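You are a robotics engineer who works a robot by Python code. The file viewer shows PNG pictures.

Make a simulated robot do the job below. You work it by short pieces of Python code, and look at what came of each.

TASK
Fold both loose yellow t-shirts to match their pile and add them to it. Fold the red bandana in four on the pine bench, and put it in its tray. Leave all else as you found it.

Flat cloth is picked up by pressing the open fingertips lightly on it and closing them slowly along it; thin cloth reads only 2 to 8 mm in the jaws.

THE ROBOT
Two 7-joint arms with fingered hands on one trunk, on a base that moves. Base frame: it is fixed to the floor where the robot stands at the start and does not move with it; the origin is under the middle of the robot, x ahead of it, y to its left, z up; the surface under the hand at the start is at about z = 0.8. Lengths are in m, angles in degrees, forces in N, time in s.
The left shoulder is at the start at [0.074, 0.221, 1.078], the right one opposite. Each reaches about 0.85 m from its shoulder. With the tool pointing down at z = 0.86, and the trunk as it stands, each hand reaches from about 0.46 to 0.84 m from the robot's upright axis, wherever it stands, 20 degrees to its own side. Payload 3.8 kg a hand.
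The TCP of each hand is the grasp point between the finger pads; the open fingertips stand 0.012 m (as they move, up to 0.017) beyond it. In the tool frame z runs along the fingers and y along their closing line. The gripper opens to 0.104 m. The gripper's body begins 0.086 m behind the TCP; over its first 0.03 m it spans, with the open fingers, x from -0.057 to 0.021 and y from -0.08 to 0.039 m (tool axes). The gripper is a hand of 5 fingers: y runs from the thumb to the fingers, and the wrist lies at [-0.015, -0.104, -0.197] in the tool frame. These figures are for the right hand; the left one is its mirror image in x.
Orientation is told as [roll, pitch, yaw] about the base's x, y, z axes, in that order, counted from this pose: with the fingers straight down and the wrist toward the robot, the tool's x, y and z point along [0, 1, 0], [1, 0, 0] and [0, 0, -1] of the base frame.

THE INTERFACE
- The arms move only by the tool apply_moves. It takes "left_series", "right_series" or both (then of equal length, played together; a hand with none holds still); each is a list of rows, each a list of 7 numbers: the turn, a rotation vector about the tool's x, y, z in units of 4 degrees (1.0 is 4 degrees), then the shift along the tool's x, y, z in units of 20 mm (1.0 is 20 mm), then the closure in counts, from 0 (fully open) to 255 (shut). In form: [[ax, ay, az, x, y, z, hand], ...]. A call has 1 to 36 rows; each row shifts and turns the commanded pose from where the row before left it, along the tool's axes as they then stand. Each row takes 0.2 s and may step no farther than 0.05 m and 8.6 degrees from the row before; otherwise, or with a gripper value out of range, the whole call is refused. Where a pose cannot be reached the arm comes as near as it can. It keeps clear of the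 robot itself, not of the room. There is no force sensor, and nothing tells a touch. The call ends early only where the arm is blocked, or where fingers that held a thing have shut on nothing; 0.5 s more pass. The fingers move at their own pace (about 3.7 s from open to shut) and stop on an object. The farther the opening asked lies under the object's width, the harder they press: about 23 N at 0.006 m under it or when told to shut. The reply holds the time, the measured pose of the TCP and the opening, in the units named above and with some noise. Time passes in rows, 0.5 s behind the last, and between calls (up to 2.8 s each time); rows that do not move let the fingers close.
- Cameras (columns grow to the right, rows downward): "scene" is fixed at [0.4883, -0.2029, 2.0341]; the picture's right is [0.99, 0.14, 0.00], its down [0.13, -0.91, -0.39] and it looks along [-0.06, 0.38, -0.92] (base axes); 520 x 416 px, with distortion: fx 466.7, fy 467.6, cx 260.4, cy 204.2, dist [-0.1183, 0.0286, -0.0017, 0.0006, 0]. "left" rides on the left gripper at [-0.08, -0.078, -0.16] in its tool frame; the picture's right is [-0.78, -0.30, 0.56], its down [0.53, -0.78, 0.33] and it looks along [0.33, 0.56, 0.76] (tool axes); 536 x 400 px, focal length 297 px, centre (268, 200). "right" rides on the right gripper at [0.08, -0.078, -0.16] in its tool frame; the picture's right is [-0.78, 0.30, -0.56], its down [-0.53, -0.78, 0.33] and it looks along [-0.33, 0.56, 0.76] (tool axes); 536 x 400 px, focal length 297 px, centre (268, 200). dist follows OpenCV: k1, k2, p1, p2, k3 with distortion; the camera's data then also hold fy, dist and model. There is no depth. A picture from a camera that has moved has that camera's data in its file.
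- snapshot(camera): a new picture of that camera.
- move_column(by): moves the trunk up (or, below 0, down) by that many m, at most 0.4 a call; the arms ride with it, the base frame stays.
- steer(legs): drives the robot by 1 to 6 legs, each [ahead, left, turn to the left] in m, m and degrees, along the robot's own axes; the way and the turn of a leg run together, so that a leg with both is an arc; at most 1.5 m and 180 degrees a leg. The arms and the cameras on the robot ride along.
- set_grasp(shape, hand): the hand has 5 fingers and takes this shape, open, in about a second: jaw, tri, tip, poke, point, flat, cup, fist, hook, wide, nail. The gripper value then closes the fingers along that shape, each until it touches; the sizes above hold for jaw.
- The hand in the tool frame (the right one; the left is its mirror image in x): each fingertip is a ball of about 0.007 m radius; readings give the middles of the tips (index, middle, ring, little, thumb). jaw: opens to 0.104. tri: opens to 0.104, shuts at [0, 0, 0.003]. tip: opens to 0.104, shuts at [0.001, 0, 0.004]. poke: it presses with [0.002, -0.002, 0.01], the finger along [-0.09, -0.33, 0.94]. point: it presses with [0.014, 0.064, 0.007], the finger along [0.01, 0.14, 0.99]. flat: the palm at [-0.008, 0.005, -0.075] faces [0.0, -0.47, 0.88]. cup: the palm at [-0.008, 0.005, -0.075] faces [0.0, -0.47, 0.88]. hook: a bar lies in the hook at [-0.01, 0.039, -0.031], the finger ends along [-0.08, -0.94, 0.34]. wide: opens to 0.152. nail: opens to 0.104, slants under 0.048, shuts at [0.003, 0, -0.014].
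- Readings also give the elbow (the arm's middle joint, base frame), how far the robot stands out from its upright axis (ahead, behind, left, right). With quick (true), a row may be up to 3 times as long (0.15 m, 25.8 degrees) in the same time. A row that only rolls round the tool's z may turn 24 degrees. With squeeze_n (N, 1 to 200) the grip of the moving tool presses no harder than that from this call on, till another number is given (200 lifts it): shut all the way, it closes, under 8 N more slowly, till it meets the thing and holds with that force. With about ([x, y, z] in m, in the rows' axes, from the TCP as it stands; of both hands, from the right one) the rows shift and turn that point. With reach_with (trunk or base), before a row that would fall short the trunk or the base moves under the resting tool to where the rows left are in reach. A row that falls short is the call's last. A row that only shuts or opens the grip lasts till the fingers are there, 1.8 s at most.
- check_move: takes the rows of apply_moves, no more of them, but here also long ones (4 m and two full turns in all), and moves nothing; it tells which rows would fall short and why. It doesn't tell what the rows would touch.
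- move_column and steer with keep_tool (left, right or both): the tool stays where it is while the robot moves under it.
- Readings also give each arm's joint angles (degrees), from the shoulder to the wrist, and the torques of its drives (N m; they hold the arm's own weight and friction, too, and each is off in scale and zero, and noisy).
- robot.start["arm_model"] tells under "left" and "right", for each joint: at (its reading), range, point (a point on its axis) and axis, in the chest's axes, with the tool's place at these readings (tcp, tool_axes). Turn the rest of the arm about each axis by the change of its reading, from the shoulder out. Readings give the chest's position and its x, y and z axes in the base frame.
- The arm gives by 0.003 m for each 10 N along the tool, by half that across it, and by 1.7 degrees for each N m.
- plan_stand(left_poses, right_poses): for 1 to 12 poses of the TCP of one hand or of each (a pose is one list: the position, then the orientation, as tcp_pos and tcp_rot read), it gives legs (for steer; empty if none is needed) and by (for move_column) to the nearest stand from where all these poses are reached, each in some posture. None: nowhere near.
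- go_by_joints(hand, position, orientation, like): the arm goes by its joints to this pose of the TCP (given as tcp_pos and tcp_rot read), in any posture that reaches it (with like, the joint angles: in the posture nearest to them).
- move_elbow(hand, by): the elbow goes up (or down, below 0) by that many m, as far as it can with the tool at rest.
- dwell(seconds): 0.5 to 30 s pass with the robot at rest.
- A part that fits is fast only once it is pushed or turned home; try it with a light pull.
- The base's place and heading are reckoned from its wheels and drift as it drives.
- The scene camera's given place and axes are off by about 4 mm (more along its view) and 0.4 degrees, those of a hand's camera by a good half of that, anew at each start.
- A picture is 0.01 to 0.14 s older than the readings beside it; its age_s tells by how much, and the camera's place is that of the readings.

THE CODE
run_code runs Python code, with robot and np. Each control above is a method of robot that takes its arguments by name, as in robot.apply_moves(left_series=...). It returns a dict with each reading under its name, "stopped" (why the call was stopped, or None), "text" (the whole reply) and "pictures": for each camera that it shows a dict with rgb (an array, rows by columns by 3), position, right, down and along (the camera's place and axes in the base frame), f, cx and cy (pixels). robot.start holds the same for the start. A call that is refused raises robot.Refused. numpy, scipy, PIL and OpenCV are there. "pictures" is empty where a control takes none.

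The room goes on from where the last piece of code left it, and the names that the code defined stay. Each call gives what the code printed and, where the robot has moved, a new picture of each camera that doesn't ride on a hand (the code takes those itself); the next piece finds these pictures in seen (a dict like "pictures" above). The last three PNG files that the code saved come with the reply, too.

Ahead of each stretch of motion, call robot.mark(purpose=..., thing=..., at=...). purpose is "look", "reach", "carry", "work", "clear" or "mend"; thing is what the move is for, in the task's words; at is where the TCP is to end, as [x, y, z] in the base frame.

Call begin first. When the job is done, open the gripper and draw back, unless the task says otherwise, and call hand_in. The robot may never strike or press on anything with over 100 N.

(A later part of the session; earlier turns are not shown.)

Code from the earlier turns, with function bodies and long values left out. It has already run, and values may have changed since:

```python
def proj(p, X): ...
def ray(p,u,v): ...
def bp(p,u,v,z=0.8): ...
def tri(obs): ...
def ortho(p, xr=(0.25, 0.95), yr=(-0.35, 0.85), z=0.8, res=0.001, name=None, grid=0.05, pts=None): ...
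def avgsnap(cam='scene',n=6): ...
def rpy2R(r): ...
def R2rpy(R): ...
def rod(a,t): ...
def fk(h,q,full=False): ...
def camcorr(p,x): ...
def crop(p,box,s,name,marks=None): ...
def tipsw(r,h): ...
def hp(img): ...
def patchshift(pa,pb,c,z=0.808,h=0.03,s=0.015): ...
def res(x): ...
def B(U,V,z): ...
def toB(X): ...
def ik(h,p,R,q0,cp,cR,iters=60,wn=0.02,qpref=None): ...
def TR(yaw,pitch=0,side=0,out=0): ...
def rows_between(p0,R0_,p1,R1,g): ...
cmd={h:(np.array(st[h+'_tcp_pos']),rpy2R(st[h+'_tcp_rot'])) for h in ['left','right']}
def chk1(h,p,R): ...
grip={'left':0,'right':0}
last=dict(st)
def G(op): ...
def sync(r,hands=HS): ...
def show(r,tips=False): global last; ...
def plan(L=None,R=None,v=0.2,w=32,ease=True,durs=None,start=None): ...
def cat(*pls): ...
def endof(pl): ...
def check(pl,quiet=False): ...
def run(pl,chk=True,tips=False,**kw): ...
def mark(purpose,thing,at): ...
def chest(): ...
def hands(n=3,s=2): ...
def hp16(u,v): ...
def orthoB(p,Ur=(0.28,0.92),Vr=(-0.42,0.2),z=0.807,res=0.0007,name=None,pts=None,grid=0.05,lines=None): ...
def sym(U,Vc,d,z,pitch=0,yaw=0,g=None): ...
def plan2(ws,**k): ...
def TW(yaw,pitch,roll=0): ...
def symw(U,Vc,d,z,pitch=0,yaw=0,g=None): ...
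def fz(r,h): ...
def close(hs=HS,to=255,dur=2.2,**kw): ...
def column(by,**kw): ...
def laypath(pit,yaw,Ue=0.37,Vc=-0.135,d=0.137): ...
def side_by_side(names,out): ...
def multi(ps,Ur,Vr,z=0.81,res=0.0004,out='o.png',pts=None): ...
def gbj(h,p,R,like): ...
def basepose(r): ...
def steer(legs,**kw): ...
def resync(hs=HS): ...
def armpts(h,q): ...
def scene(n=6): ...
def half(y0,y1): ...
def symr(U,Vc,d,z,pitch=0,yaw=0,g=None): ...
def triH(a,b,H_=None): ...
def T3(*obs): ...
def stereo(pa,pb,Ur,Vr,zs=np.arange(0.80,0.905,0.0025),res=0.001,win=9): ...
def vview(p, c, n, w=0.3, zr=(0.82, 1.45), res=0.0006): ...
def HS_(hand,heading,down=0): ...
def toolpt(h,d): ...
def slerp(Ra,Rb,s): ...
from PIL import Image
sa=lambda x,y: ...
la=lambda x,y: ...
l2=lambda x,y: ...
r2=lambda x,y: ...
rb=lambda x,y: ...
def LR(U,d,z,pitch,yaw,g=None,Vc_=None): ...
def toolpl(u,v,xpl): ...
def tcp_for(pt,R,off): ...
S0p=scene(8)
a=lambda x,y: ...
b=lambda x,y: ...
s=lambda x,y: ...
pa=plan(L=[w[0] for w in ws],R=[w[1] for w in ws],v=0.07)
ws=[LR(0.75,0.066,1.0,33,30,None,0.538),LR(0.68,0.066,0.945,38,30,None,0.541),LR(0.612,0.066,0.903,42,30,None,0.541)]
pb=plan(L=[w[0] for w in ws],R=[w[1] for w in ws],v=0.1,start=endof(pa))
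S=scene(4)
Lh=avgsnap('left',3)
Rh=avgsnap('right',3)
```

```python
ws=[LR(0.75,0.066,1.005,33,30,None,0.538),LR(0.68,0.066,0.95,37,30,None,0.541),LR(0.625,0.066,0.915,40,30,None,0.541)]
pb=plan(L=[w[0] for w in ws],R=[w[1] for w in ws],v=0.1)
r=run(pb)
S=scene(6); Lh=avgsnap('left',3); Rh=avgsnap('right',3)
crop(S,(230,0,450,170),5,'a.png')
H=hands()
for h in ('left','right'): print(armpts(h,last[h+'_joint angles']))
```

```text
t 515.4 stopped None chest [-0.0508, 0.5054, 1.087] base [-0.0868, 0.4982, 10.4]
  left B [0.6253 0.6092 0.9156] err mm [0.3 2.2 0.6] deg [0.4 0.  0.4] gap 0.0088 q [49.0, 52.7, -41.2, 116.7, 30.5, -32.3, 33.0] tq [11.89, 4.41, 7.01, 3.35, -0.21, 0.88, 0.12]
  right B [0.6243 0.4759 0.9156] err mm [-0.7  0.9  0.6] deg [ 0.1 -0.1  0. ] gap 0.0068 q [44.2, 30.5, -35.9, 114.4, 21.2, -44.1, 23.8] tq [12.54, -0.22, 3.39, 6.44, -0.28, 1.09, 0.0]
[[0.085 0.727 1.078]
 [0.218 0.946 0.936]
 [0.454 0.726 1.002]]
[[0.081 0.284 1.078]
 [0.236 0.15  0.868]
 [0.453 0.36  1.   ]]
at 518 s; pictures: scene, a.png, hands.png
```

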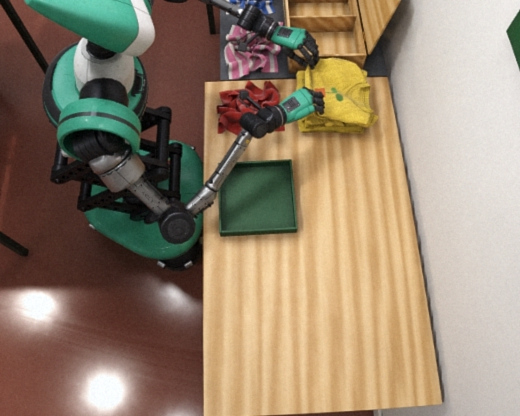

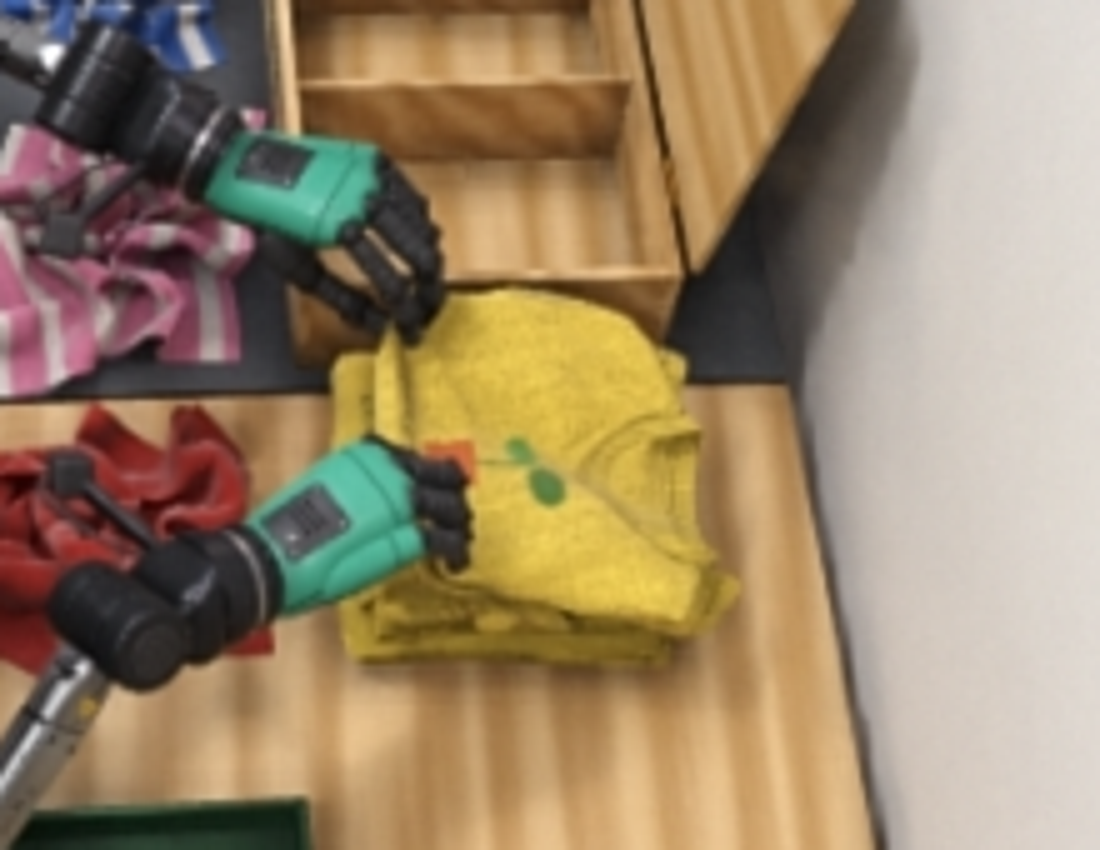

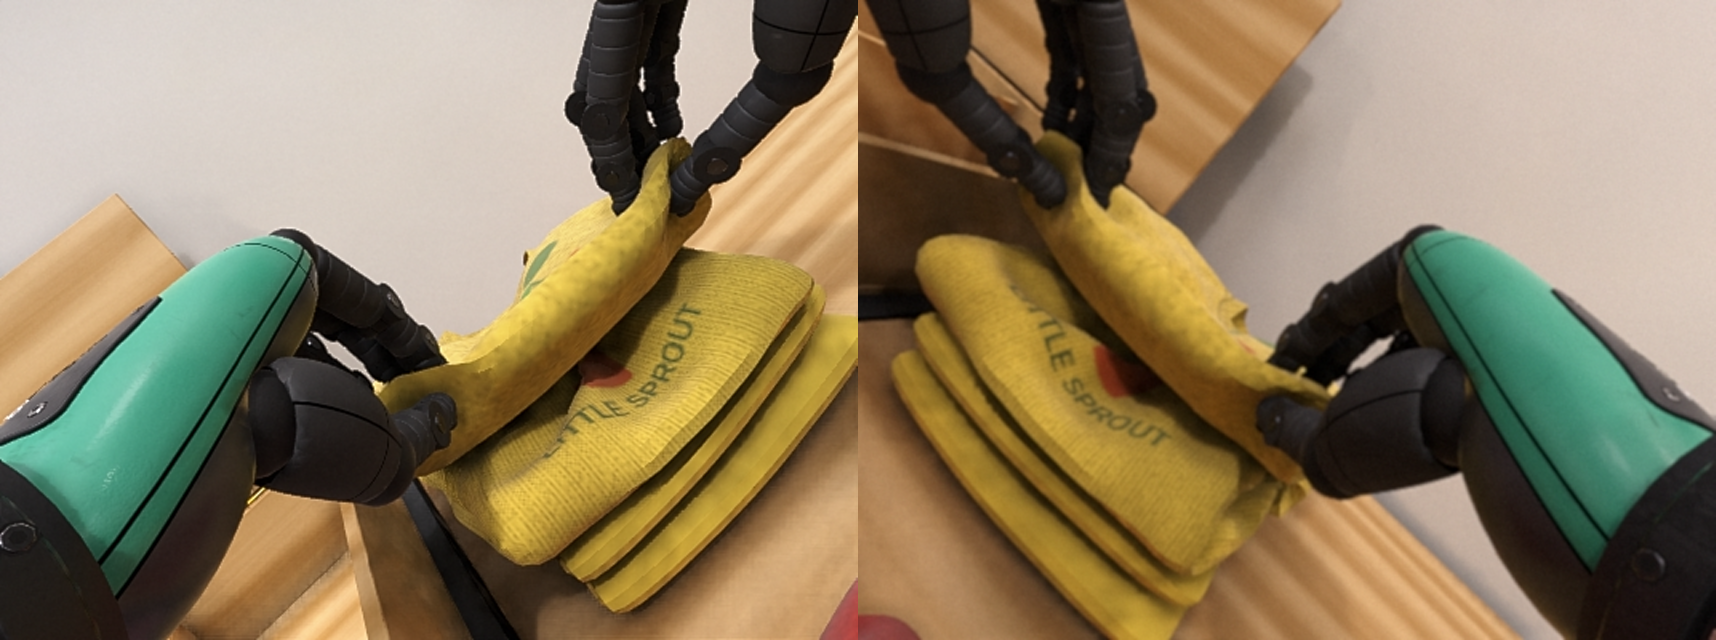

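```python
orthoB(S,(0.52,0.88),(0.38,0.70),z=0.90,res=0.0004,name='a.png')
a=lambda x,y:(Lh,x/1.6-0.5,y/1.6-0.5)
b=lambda x,y:(Rh,(x-858)/1.6-0.5,y/1.6-0.5)
for n,p,q in [('slab1 L',(612,612),(896,358)),('slab2 L',(580,580),(917,317)),('slab2 R',(825,297),(1190,605)),('shirt1 L',(528,562),(922,243)),('shirt1 R',(812,280),(1183,572)),('T of SPROUT',(690,310),(1165,440)),('S',(637,402),(1076,384))]:
    print(n,T3(a(*p),b(*q)))
r=robot.move_elbow(hand='right',by=0.1); last=r; show(r)
print(armpts('right',r['right_joint angles']))
```

```text
slab1 L (array([0.592, 0.614, 0.824]), [(np.float64(-2.7), np.float64(-2.9)), (np.float64(-3.2), np.float64(1.6))])
slab2 L (array([0.592, 0.615, 0.846]), [(np.float64(-3.3), np.float64(-3.8)), (np.float64(-4.0), np.float64(2.1))])
slab2 R (array([0.598, 0.453, 0.842]), [(np.float64(-2.9), np.float64(-1.6)), (np.float64(-2.5), np.float64(2.8))])
shirt1 L (array([0.584, 0.624, 0.876]), [(np.float64(-5.6), np.float64(-6.9)), (np.float64(-6.9), np.float64(3.4))])
shirt1 R (array([0.59 , 0.463, 0.859]), [(np.float64(-1.1), np.float64(-0.6)), (np.float64(-0.9), np.float64(1.0))])
T of SPROUT (array([0.61 , 0.503, 0.877]), [(np.float64(-1.7), np.float64(-1.3)), (np.float64(-1.6), np.float64(1.5))])
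S (array([0.609, 0.547, 0.866]), [(np.float64(-2.2), np.float64(-2.0)), (np.float64(-2.3), np.float64(1.8))])
t 522.5 stopped None chest [-0.0508, 0.5053, 1.0874] base [-0.0868, 0.4983, 10.4]
  left B [0.6256 0.6093 0.9158] err mm [0.6 2.3 0.8] deg [0.5 0.  0.4] gap 0.0088 q [49.0, 52.7, -41.2, 116.6, 30.6, -32.3, 32.9] tq [11.02, 3.55, 6.94, 3.41, -0.33, 1.02, 0.13]
  right B [0.6251 0.4753 0.9153] err mm [0.1 0.3 0.3] deg [ 0.3 -0.1 -0. ] gap 0.0068 q [70.1, 47.0, -66.7, 114.2, 12.9, -36.9, 58.2] tq [12.56, 0.38, 5.98, 3.9, -0.58, 0.78, -0.01]
[[0.081 0.284 1.079]
 [0.27  0.088 0.97 ]
 [0.453 0.36  1.   ]]
at 523 s; pictures: scene, a.png
```

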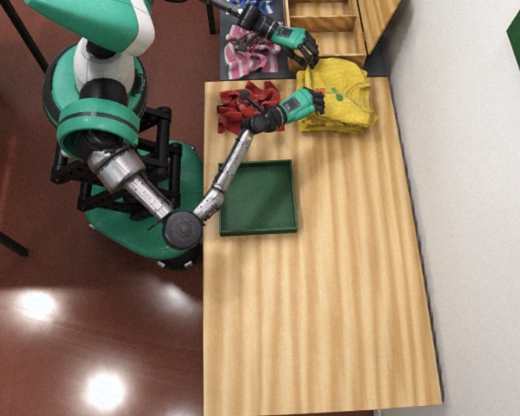

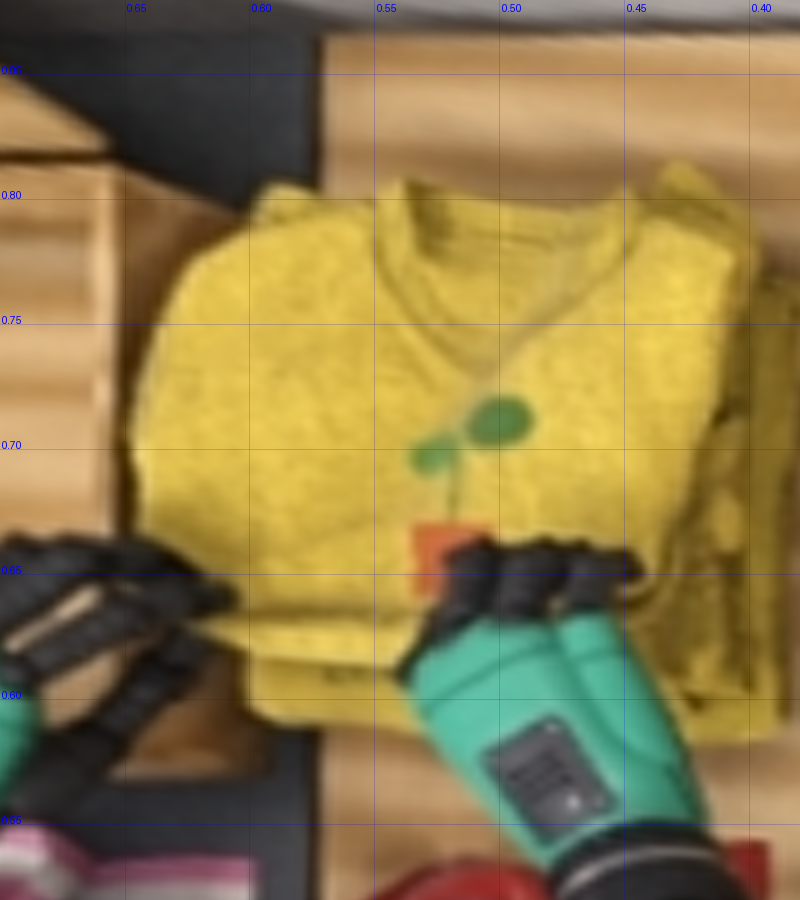

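```python
ws=[LR(0.607,0.066,0.899,42,30,None,0.537)]
p0=plan(L=[w[0] for w in ws],R=[w[1] for w in ws],durs=[0.9])
w=LR(0.606,0.066,0.902,42,30,G(0.04),0.537); p1=plan(L=[w[0]],R=[w[1]],durs=[1.2],start=endof(p0))
ws=[LR(0.572,0.085,0.915,40,30,G(0.045),0.537),LR(0.56,0.11,0.99,18,28,G(0.045),0.535)]
p2=plan(L=[w[0] for w in ws],R=[w[1] for w in ws],v=0.12,start=endof(p1))
r=run(p0)
mark('clear','second yellow t-shirt',(0.56,0.535,0.99))
r=run(cat(p1,p2))
S=scene(8); Lh=avgsnap('left',3); Rh=avgsnap('right',3)
crop(S,(260,30,410,160),7,'a.png')
H=hands()
for h in ('left','right'): print(armpts(h,last[h+'_joint angles']))
```

```text
t 527.5 stopped None chest [-0.0508, 0.5054, 1.0873] base [-0.0868, 0.4983, 10.4]
  left B [0.6076 0.6051 0.8991] err mm [0.6 2.1 0.1] deg [0.4 0.1 0.3] gap 0.0088 q [41.1, 52.5, -37.9, 119.9, 22.7, -29.8, 36.6] tq [11.02, 4.18, 6.57, 3.87, -0.21, 0.84, 0.15]
  right B [0.6066 0.472  0.8989] err mm [-0.4  1.  -0.1] deg [0.3 0.1 0.1] gap 0.0068 q [63.3, 48.9, -64.2, 117.7, 4.7, -35.6, 62.1] tq [11.78, 0.78, 5.64, 4.92, -0.73, 0.56, 0.05]
t 533.2 stopped None chest [-0.0508, 0.5054, 1.0869] base [-0.0868, 0.4982, 10.4]
  left B [0.5605 0.6468 0.9905] err mm [0.5 1.8 0.5] deg [0.2 0.3 0.2] gap 0.0447 q [67.5, 57.7, -37.6, 123.4, 60.6, -68.2, 27.0] tq [10.8, 3.72, 7.12, 1.51, -0.49, 0.94, 0.21]
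  right B [0.5595 0.4258 0.9905] err mm [-0.5  0.8  0.5] deg [ 0.1 -0.1  0.3] gap 0.0433 q [89.7, 53.5, -63.4, 122.0, 57.1, -64.3, 41.5] tq [11.96, -0.08, 5.58, 1.44, -0.79, 0.92, 0.04]
[[0.085 0.727 1.078]
 [0.24  0.963 0.998]
 [0.425 0.735 1.147]]
[[0.081 0.284 1.078]
 [0.272 0.064 1.047]
 [0.424 0.338 1.147]]
at 533 s; pictures: scene, a.png, hands.png
```

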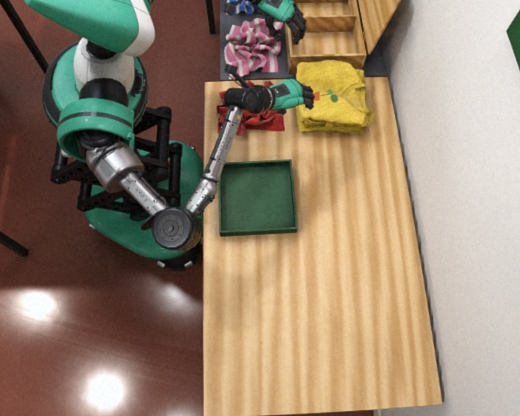

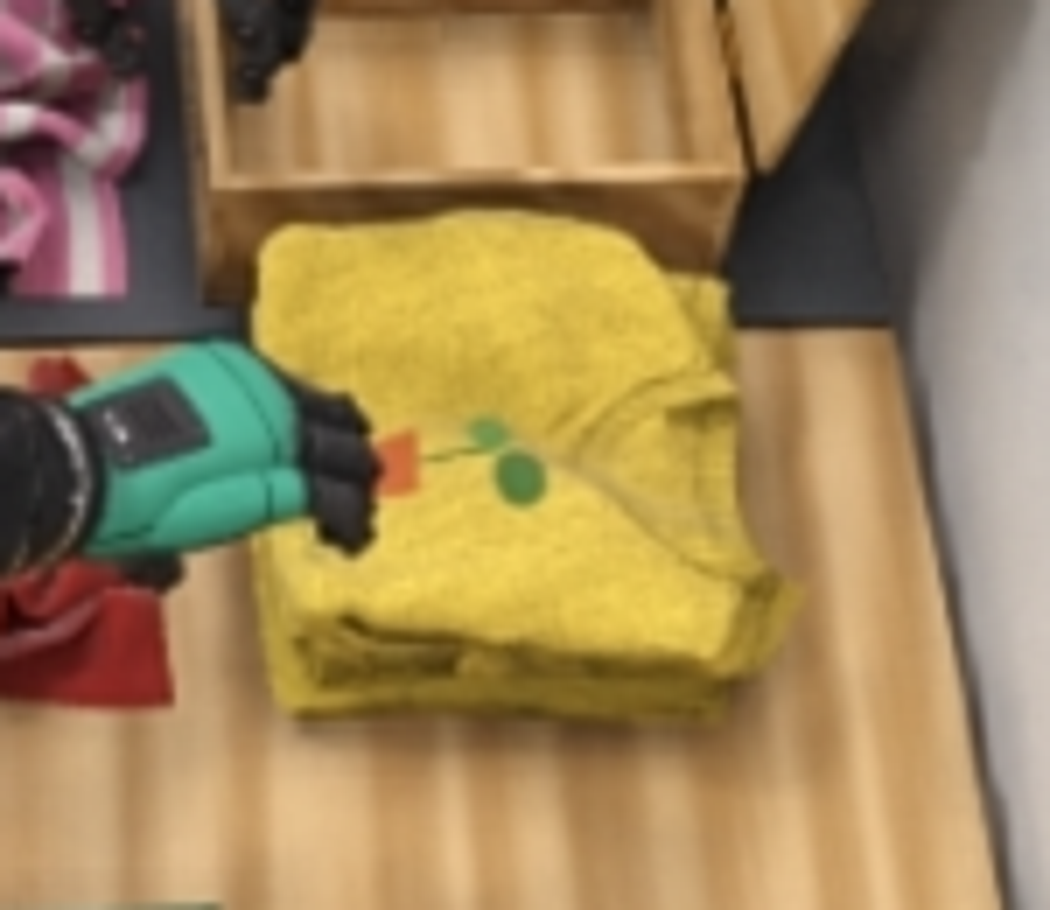

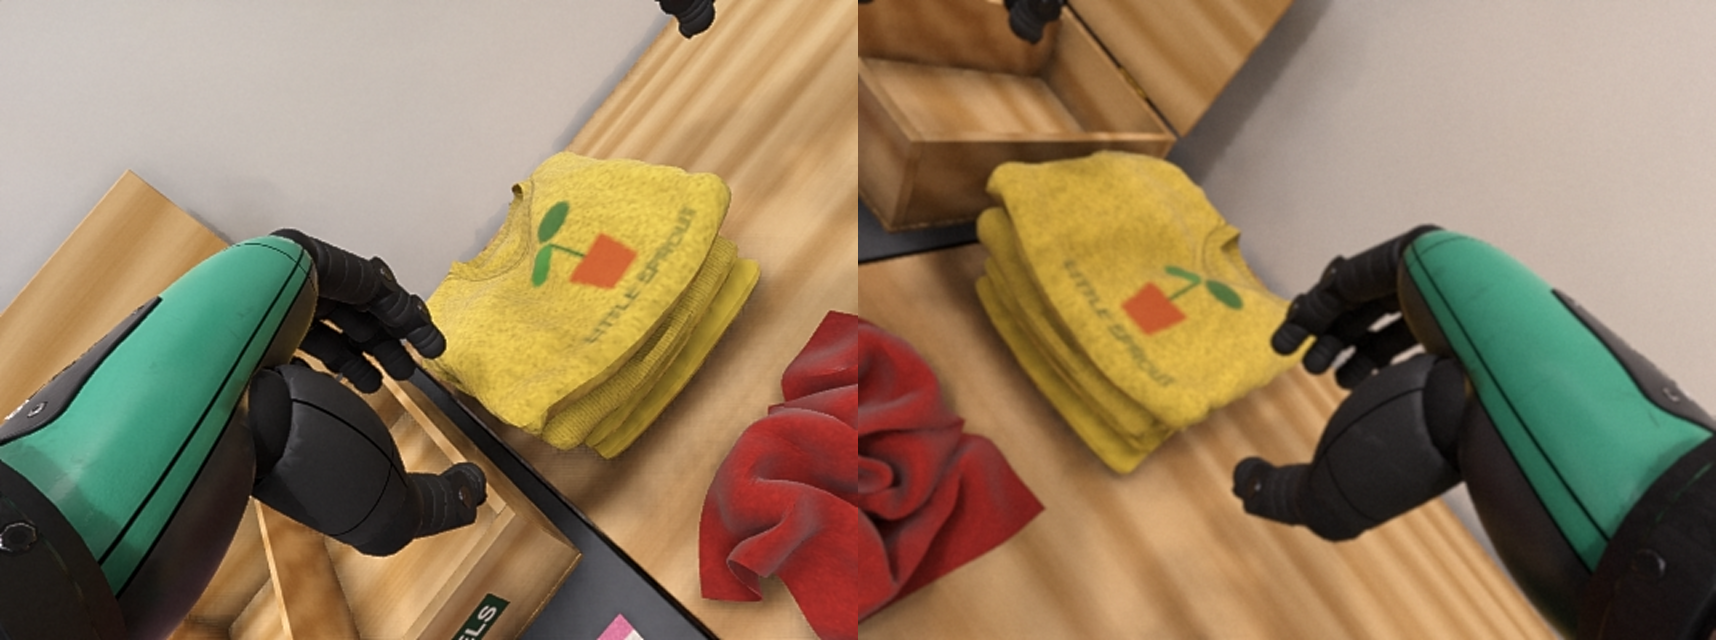

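```python
S=scene(10); Lh=avgsnap('left',4); Rh=avgsnap('right',4)
a=lambda x,y:(Lh,x/1.6-0.5,y/1.6-0.5)
b=lambda x,y:(Rh,(x-858)/1.6-0.5,y/1.6-0.5)
s=lambda x,y:(S,260+x/7-0.5,30+y/7-0.5)
for n,obs in [('pot TL',(a(569,283),b(1152,281),s(415,430))),('pot TR',(a(601,233),b(1187,318),s(415,490))),('leaf R',(a(553,221),b(1224,294),s(520,478))),('leaf L',(a(541,267),b(1182,273),s(488,432))),('collar tip L',(a(452,265),b(1240,231),s(733,390))),('near left',(a(540,432),b(1000,165),s(280,232))),('near right',(a(725,185),b(1182,425))),('left bulge',(b(1105,152),s(490,210))),('right shoulder',(a(560,153),s(715,655))),('collar tip R',(a(516,186),s(765,570)))]:
    print(n,T3(*obs)[0])
multi([S,Lh,Rh],(0.55,0.85),(0.40,0.68),z=0.895,res=0.0005,out='a.png')
print(toB(cmd['left'][0]),toB(cmd['right'][0]),grip)
```

```text
pot TL [0.653 0.536 0.892]
pot TR [0.648 0.499 0.901]
leaf R [0.692 0.5   0.905]
leaf L [0.683 0.533 0.894]
collar tip L [0.794 0.556 0.888]
near left [0.597 0.631 0.903]
near right [0.588 0.45  0.904]
left bulge [0.698 0.651 0.896]
right shoulder [0.767 0.416 0.891]
collar tip R [0.794 0.456 0.889]
[0.56  0.645 0.99 ] [0.56  0.425 0.99 ] {'left': 145.0, 'right': 145.0}
at 533 s; pictures: a.png
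```

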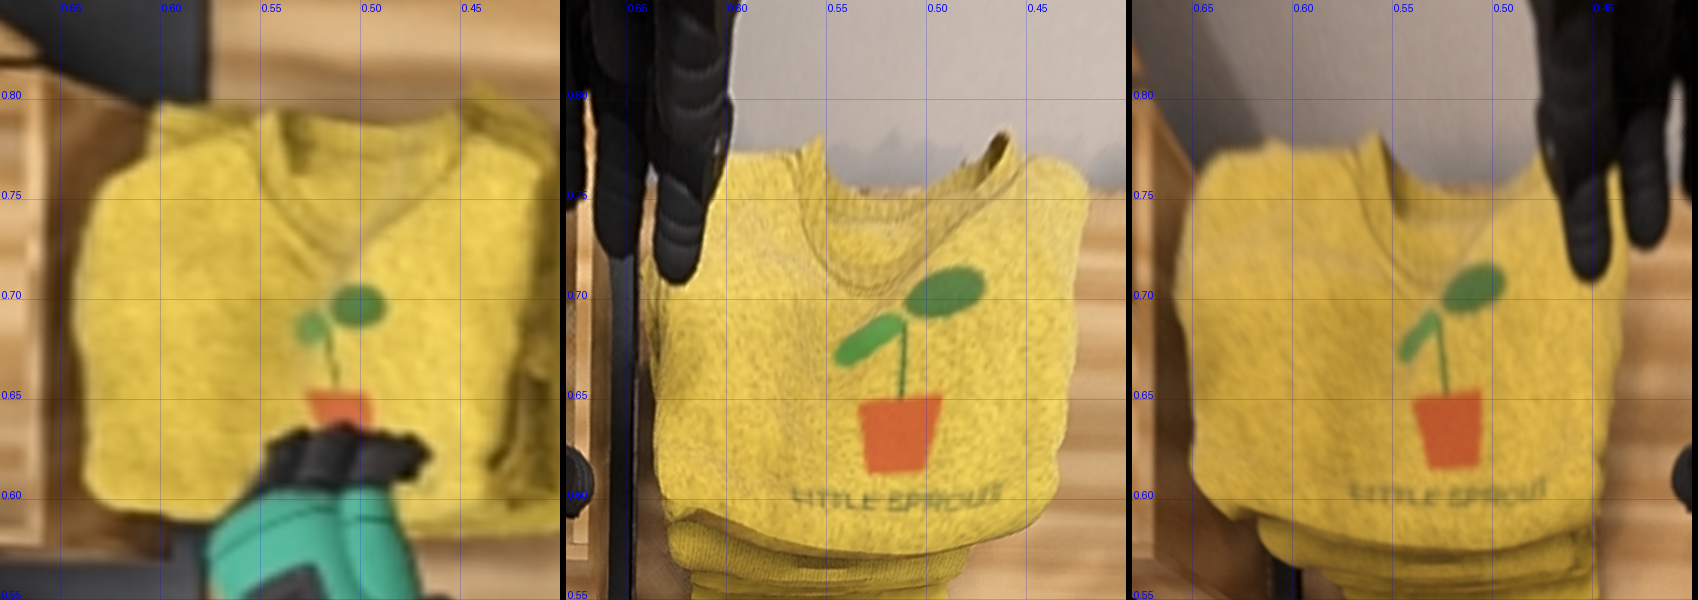

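```python
crop(Lh,(240,80,490,310),5,'a.png')
crop(Rh,(50,70,300,310),5,'b.png')
```

```text
at 533 s; pictures: a.png, b.png
```

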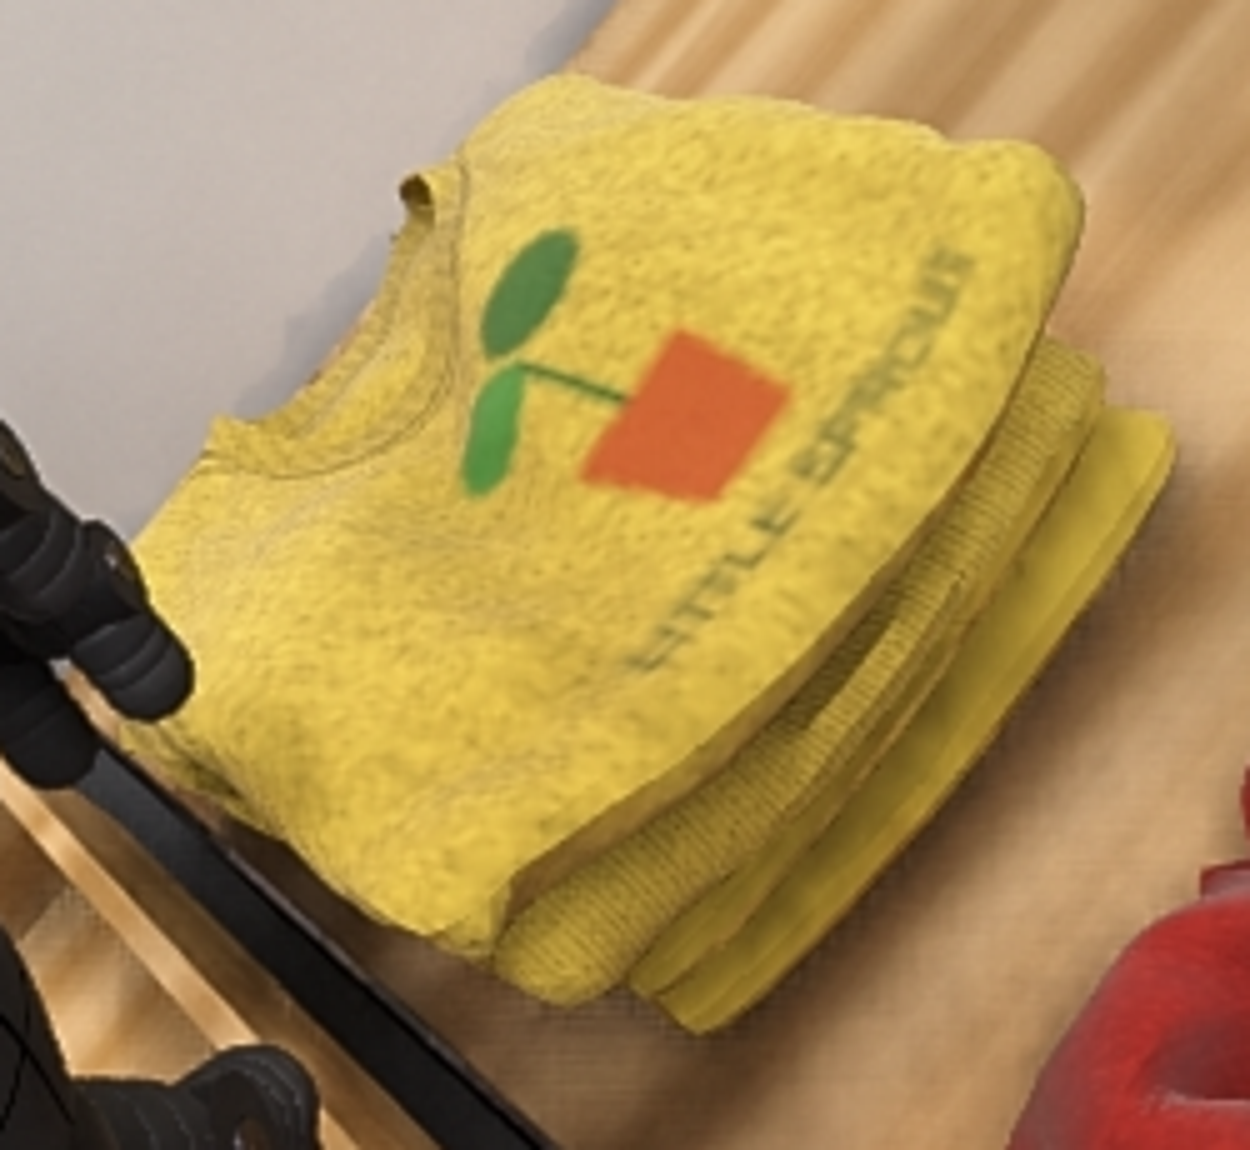

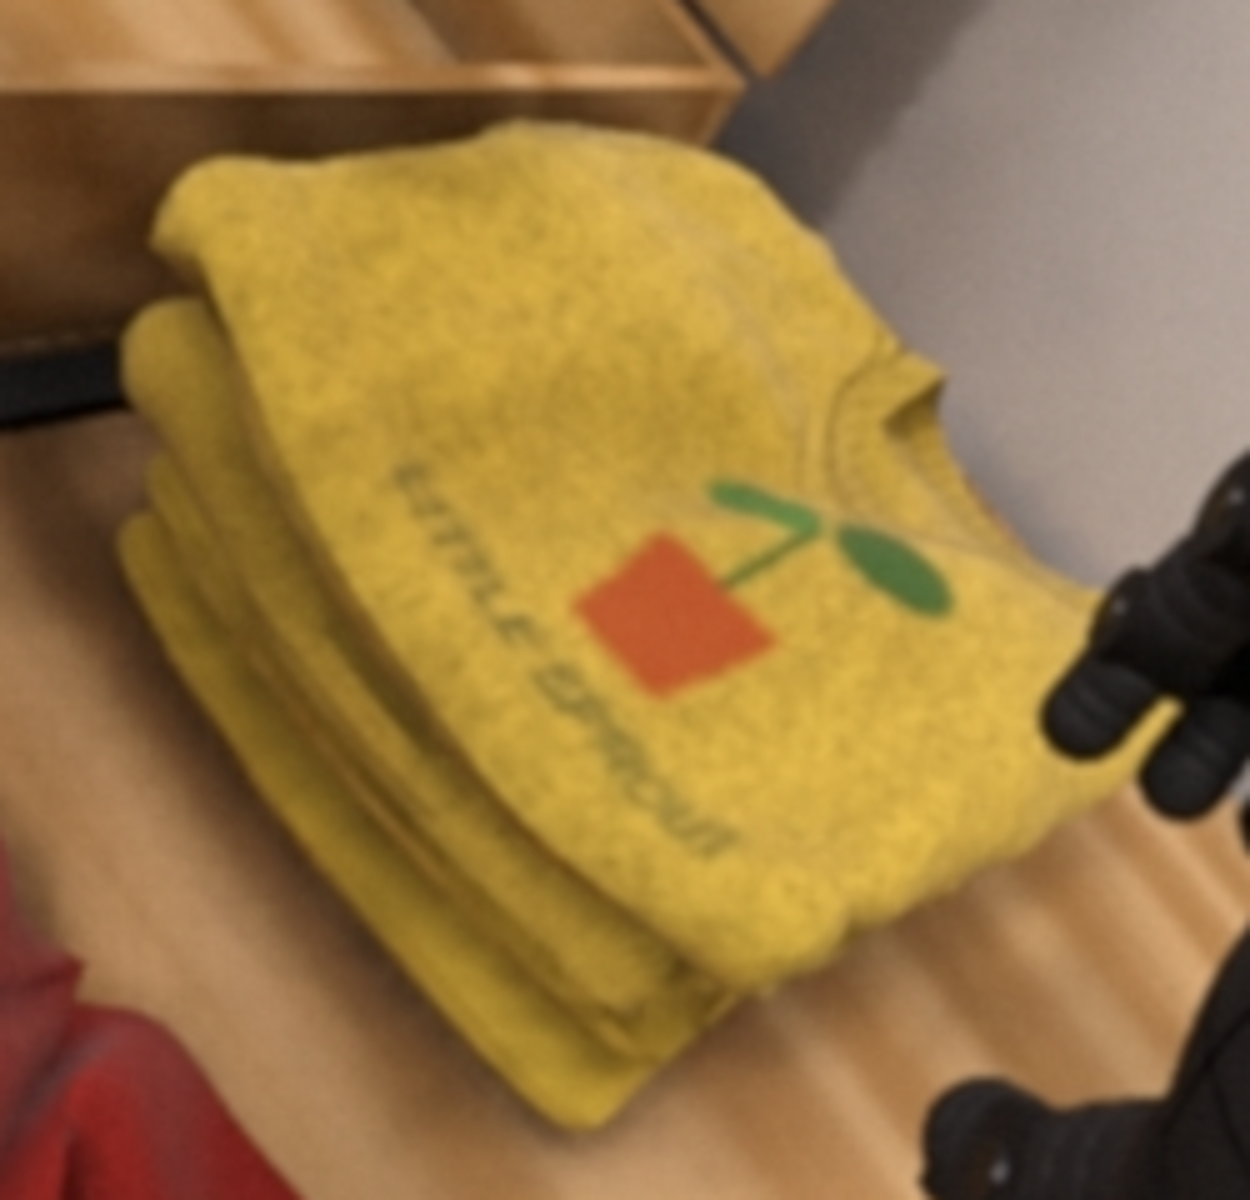

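```python
print('cams',toB(Lh['position']),toB(Rh['position']))
print('rim near corner',T3(a(582,553),b(909,141)))
print('rim far corner',T3(b(1176,138),s(742,180)))
A=lambda x,y:(Lh,240+x/5-0.5,80+y/5-0.5)
Bq=lambda x,y:(Rh,50+x/5-0.5,70+y/5-0.5)
for (x,y) in [(470,955),(380,915),(280,840),(200,795),(130,755)]:
    print('left edge',[np.round(toB(bp(*A(x,y),z))[:2],3) for z in (0.875,0.89)])
for (x,y) in [(770,990),(850,920),(1030,845),(1120,775)]:
    print('right edge',[np.round(toB(bp(*Bq(x,y),z))[:2],3) for z in (0.88,0.895)])
for (x,y) in [(215,157),(330,163),(520,122),(680,148),(760,185)]:
    print('left top',[np.round(toB(bp(*Bq(x,y),z))[:2],3) for z in (0.895,0.905,0.915)])
```

```text
cams [0.41395525 0.63406465 1.1185    ] [0.41357899 0.4403286  1.1187    ]
rim near corner (array([0.544, 0.657, 0.904]), [(np.float64(-15.8), np.float64(-19.2)), (np.float64(-23.6), np.float64(4.3))])
rim far corner (array([0.816, 0.677, 0.884]), [(np.float64(1.0), np.float64(4.1)), (np.float64(-0.2), np.float64(-2.1))])
left edge [array([0.609, 0.63 ]), array([0.597, 0.63 ])]
left edge [array([0.634, 0.635]), array([0.62 , 0.635])]
left edge [array([0.672, 0.636]), array([0.656, 0.636])]
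left edge [array([0.705, 0.64 ]), array([0.687, 0.64 ])]
left edge [array([0.738, 0.644]), array([0.718, 0.643])]
right edge [array([0.607, 0.447]), array([0.595, 0.447])]
right edge [array([0.635, 0.448]), array([0.621, 0.448])]
right edge [array([0.696, 0.436]), array([0.678, 0.436])]
right edge [array([0.744, 0.434]), array([0.723, 0.434])]
left top [array([0.617, 0.651]), array([0.607, 0.642]), array([0.598, 0.633])]
left top [array([0.641, 0.648]), array([0.631, 0.639]), array([0.621, 0.63 ])]
left top [array([0.703, 0.659]), array([0.69 , 0.649]), array([0.677, 0.639])]
left top [array([0.752, 0.648]), array([0.737, 0.639]), array([0.722, 0.629])]
left top [array([0.772, 0.633]), array([0.756, 0.624]), array([0.74 , 0.615])]
at 533 s; pictures: none, as the robot has not moved
```

```python
RL=TW(-68,22); thL=(0,-0.052,0.003); gL=G(0.09)
RR=TW(52,25); gR=G(0.014)
Lw=[(tcp_for((0.70,0.675,0.935),RL,thL),RL,gL),(tcp_for((0.711,0.654,0.899),RL,thL),RL,gL),(tcp_for((0.718,0.618,0.890),RL,thL),RL,gL)]
Rw=[((0.715,0.39,0.925),RR,gR),((0.728,0.403,0.893),RR,gR),((0.736,0.432,0.892),RR,gR)]
print(np.round([w[0] for w in Lw],3))
pa=plan(L=Lw[:2],R=Rw[:2],durs=[1.8,0.7])
pb=plan(L=Lw[2:],R=Rw[2:],durs=[1.0],start=endof(pa))
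check(cat(pa,pb))
```

```text
[[0.718 0.631 0.957]
 [0.729 0.61  0.921]
 [0.736 0.574 0.912]]
check 23 rows: every row is in reach
at 533 s; pictures: scene
```

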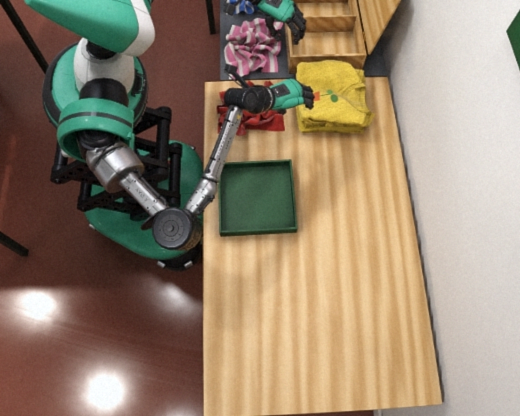

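```python
mark('mend','second yellow t-shirt on the pile',(0.736,0.574,0.912))
r=run(pa)
L2=avgsnap('left',3); R2=avgsnap('right',3)
H=hands()
for h in ('left','right'): print(armpts(h,last[h+'_joint angles']))
```

```text
t 536.8 stopped None chest [-0.0508, 0.5053, 1.0874] base [-0.0868, 0.4983, 10.4]
  left B [0.7289 0.6117 0.9209] err mm [ 0.3  1.3 -0.4] deg [ 0.2 -0.3  0.3] gap 0.0895 q [83.5, 20.4, -38.5, 43.9, 94.6, -72.2, -60.7] tq [18.42, 0.25, 4.06, 4.79, 0.81, 0.46, 0.17]
  right B [0.7275 0.4037 0.8925] err mm [-0.5  0.7 -0.5] deg [ 0.  -0.1  0.2] gap 0.0132 q [80.5, 34.3, -59.7, 66.7, 100.6, -43.9, -39.3] tq [17.16, 1.01, 5.15, 4.63, 0.45, 0.89, 0.01]
[[0.085 0.727 1.079]
 [0.358 0.809 1.008]
 [0.68  0.775 1.066]]
[[0.081 0.284 1.079]
 [0.322 0.139 0.995]
 [0.629 0.254 1.028]]
at 537 s; pictures: scene, hands.png
```

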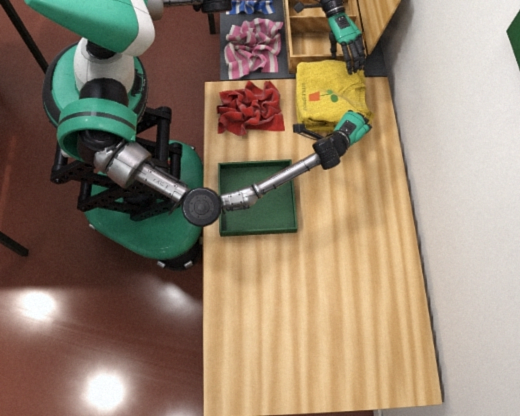

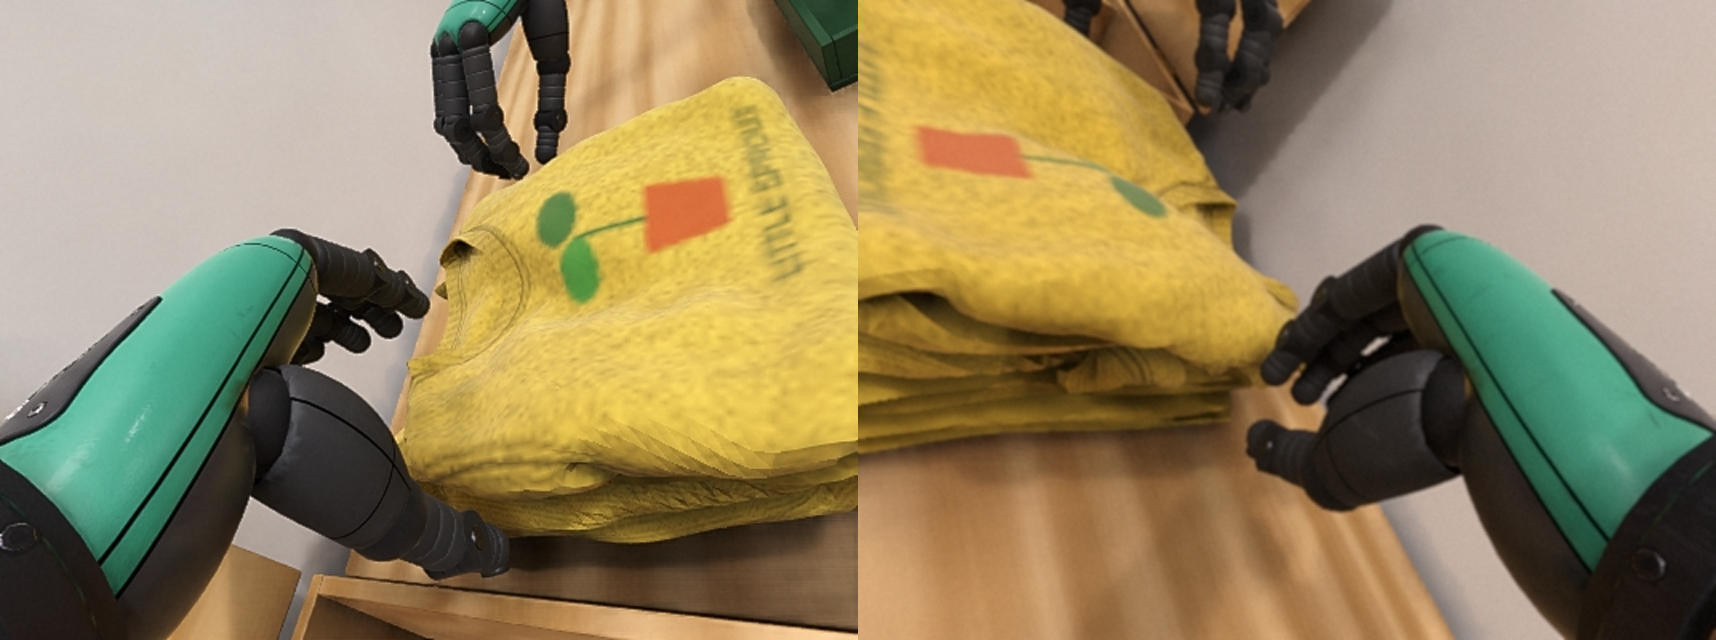

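```python
r=run(pb)
H=hands(); Image.open('hands.png').save('a.png')
Lw2=[(tcp_for((0.712,0.65,0.902),RL,thL),RL,gL),(tcp_for((0.69,0.67,0.95),RL,thL),RL,G(0.08)),((0.56,0.66,0.99),TW(-30,14),G(0.05))]
Rw2=[((0.729,0.405,0.896),RR,gR),((0.70,0.39,0.935),TW(48,22),G(0.02)),((0.55,0.41,0.97),TW(25,12),G(0.04))]
pc=plan(L=Lw2,R=Rw2,v=0.14)
mark('clear','second yellow t-shirt on the pile',(0.55,0.41,0.97))
r=run(pc)
S=scene(10); Lh=avgsnap('left',4); Rh=avgsnap('right',4)
multi([S,Lh,Rh],(0.55,0.85),(0.40,0.68),z=0.895,res=0.0005,out='b.png')
H=hands()
```

```text
t 538.7 stopped None chest [-0.0509, 0.5054, 1.0874] base [-0.0868, 0.4983, 10.4]
  left B [0.7357 0.5752 0.9117] err mm [ 0.1  0.8 -0.6] deg [ 0.2 -0.3  0.2] gap 0.0895 q [84.3, 15.7, -39.3, 40.4, 92.9, -69.5, -60.8] tq [18.57, -0.02, 3.74, 4.97, 0.78, 0.52, 0.19]
  right B [0.7351 0.4322 0.8923] err mm [-0.9  0.2  0.3] deg [ 0.  -0.2  0.3] gap 0.013 q [81.7, 30.0, -60.7, 64.0, 98.2, -42.8, -37.4] tq [17.7, -0.03, 4.97, 4.44, 0.35, 0.96, 0.05]
t 542.8 stopped None chest [-0.0506, 0.5053, 1.0867] base [-0.0868, 0.4982, 10.4]
  left B [0.5612 0.6615 0.9901] err mm [1.2 1.5 0.1] deg [0.2 0.1 0.3] gap 0.0499 q [71.4, 59.2, -39.9, 119.7, 67.8, -69.4, 21.8] tq [10.94, 3.72, 7.07, 1.4, -0.34, 0.91, 0.2]
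  right B [0.5491 0.4108 0.9706] err mm [-0.9  0.8  0.6] deg [-0.1  0.  -0. ] gap 0.0378 q [93.1, 55.0, -68.0, 122.1, 60.3, -67.3, 43.3] tq [12.54, -0.33, 5.8, 0.82, -0.57, 0.7, -0.03]
at 543 s; pictures: scene, a.png, b.png, hands.png
```

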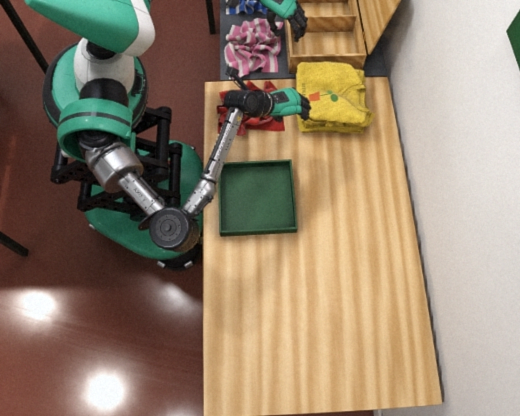

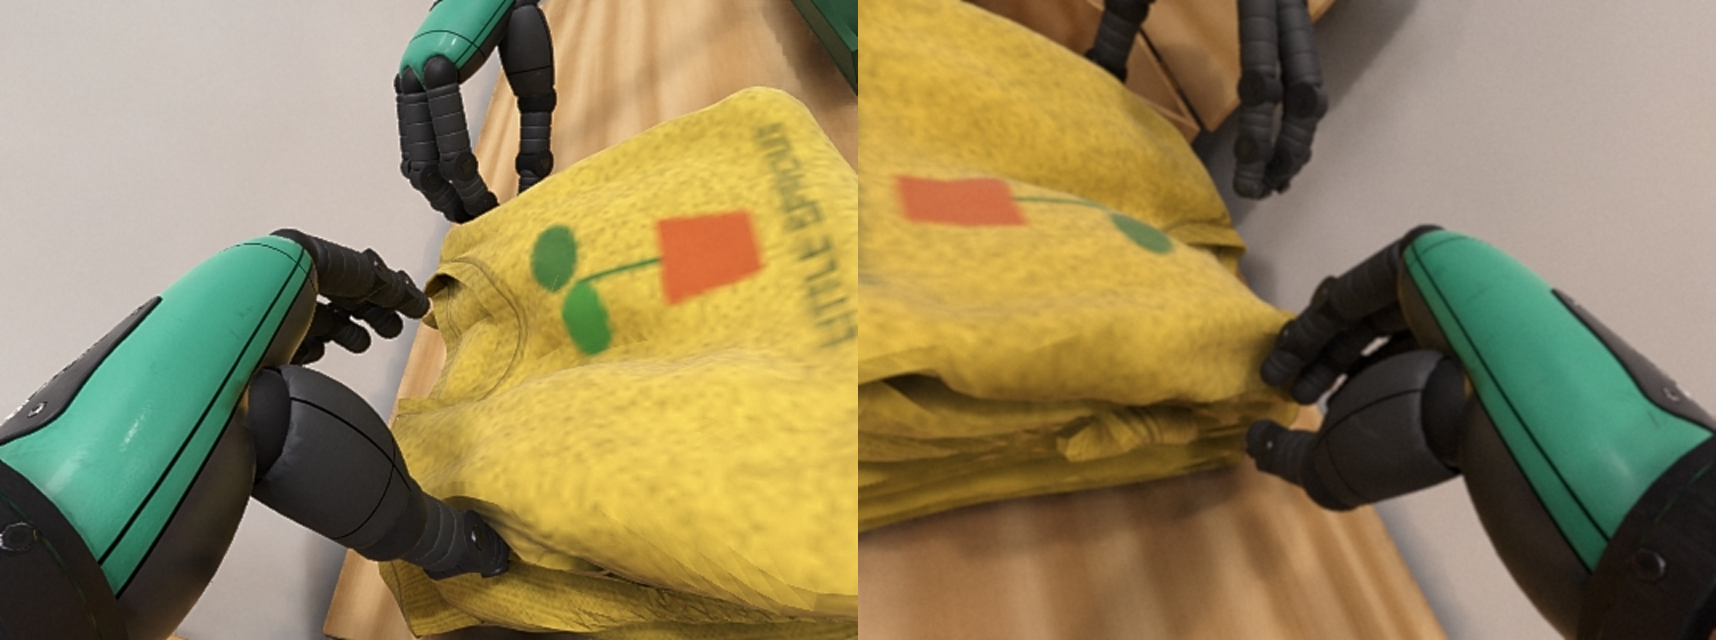

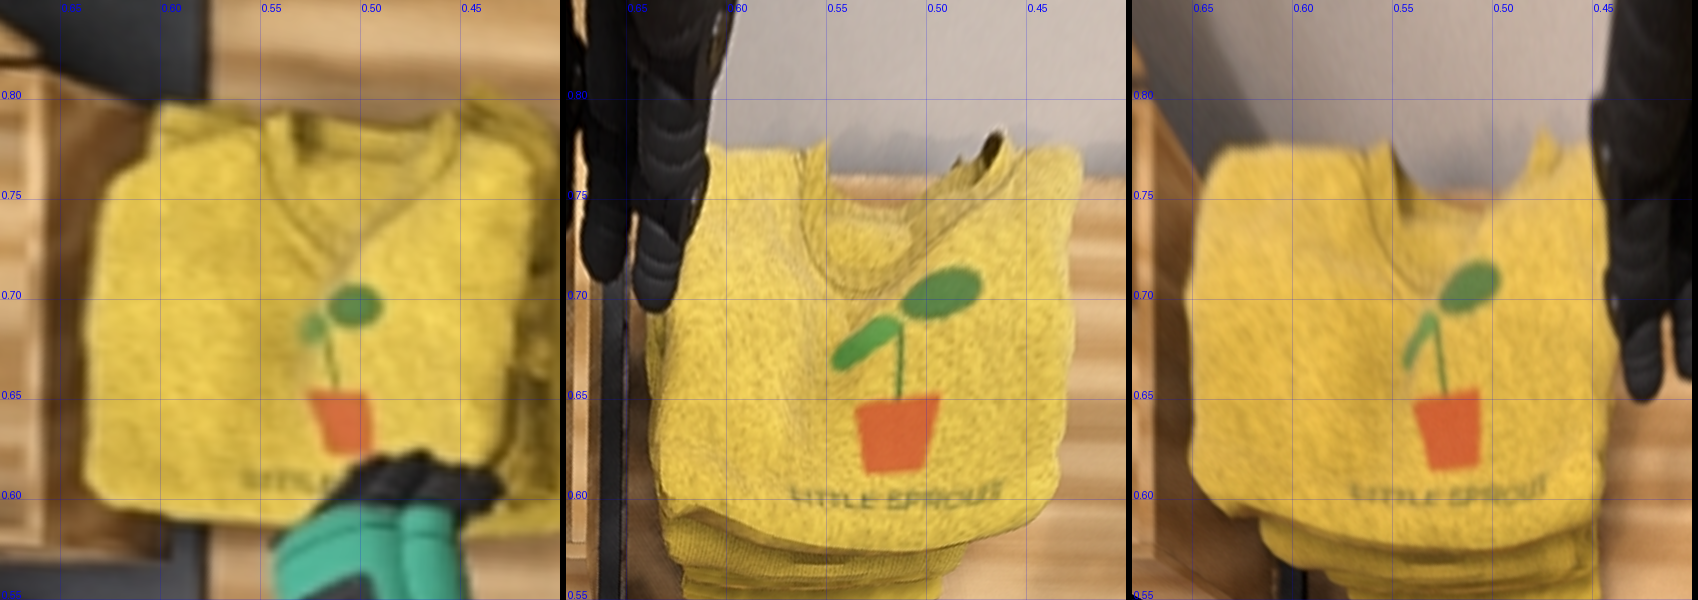

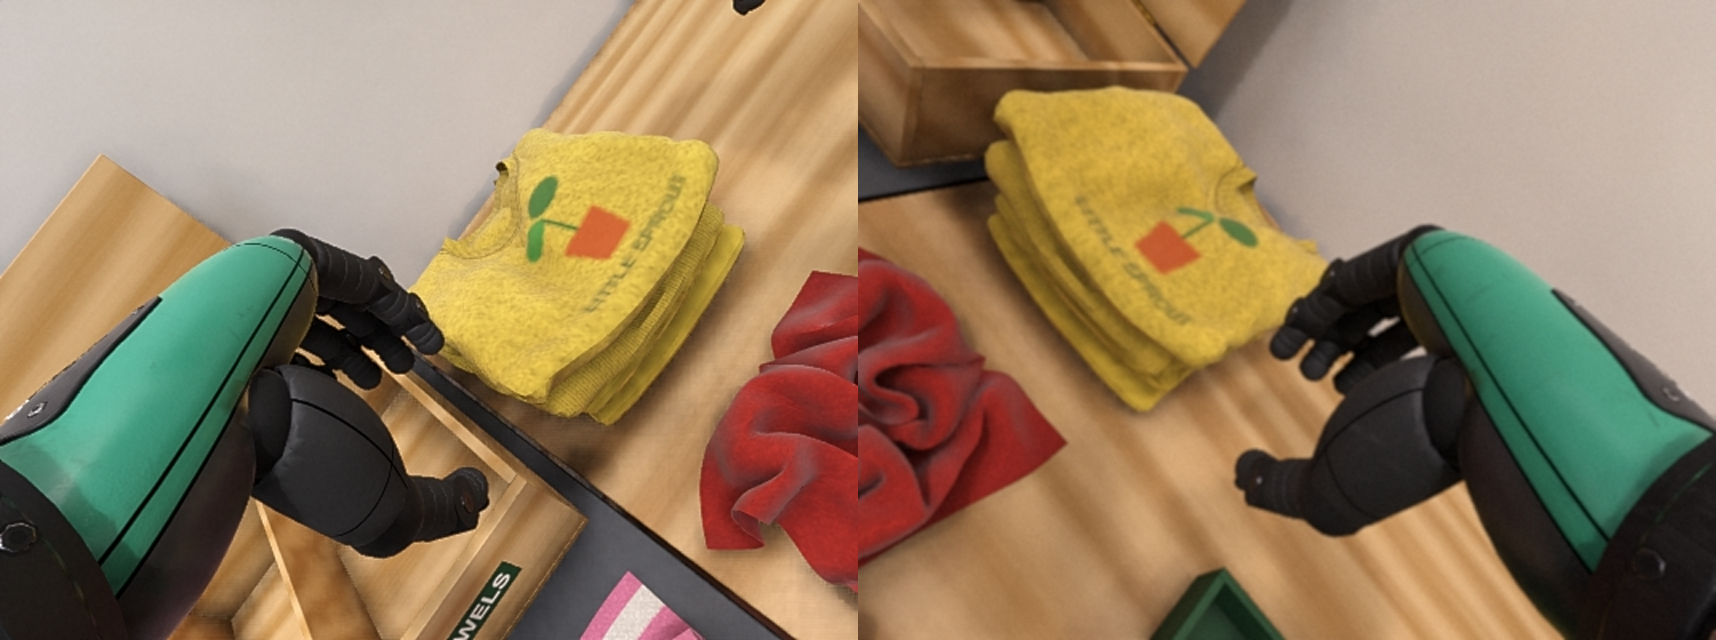

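```python
multi([S0p,Lh,Rh],(0.32,0.58),(0.40,0.67),z=0.812,res=0.0005,out='a.png')
crop(S0p,(210,70,295,145),12,'b.png')
W=Image.new('RGB',(1500,1000))
W.paste(Image.fromarray(Lh['rgb']).crop((420,160,536,400)).resize((464,960),Image.BICUBIC),(0,0))
W.paste(Image.fromarray(Rh['rgb']).crop((0,140,150,380)).resize((600,960),Image.BICUBIC),(480,0))
W.save('c.png')
```

```text
at 543 s; pictures: a.png, b.png, c.png
```

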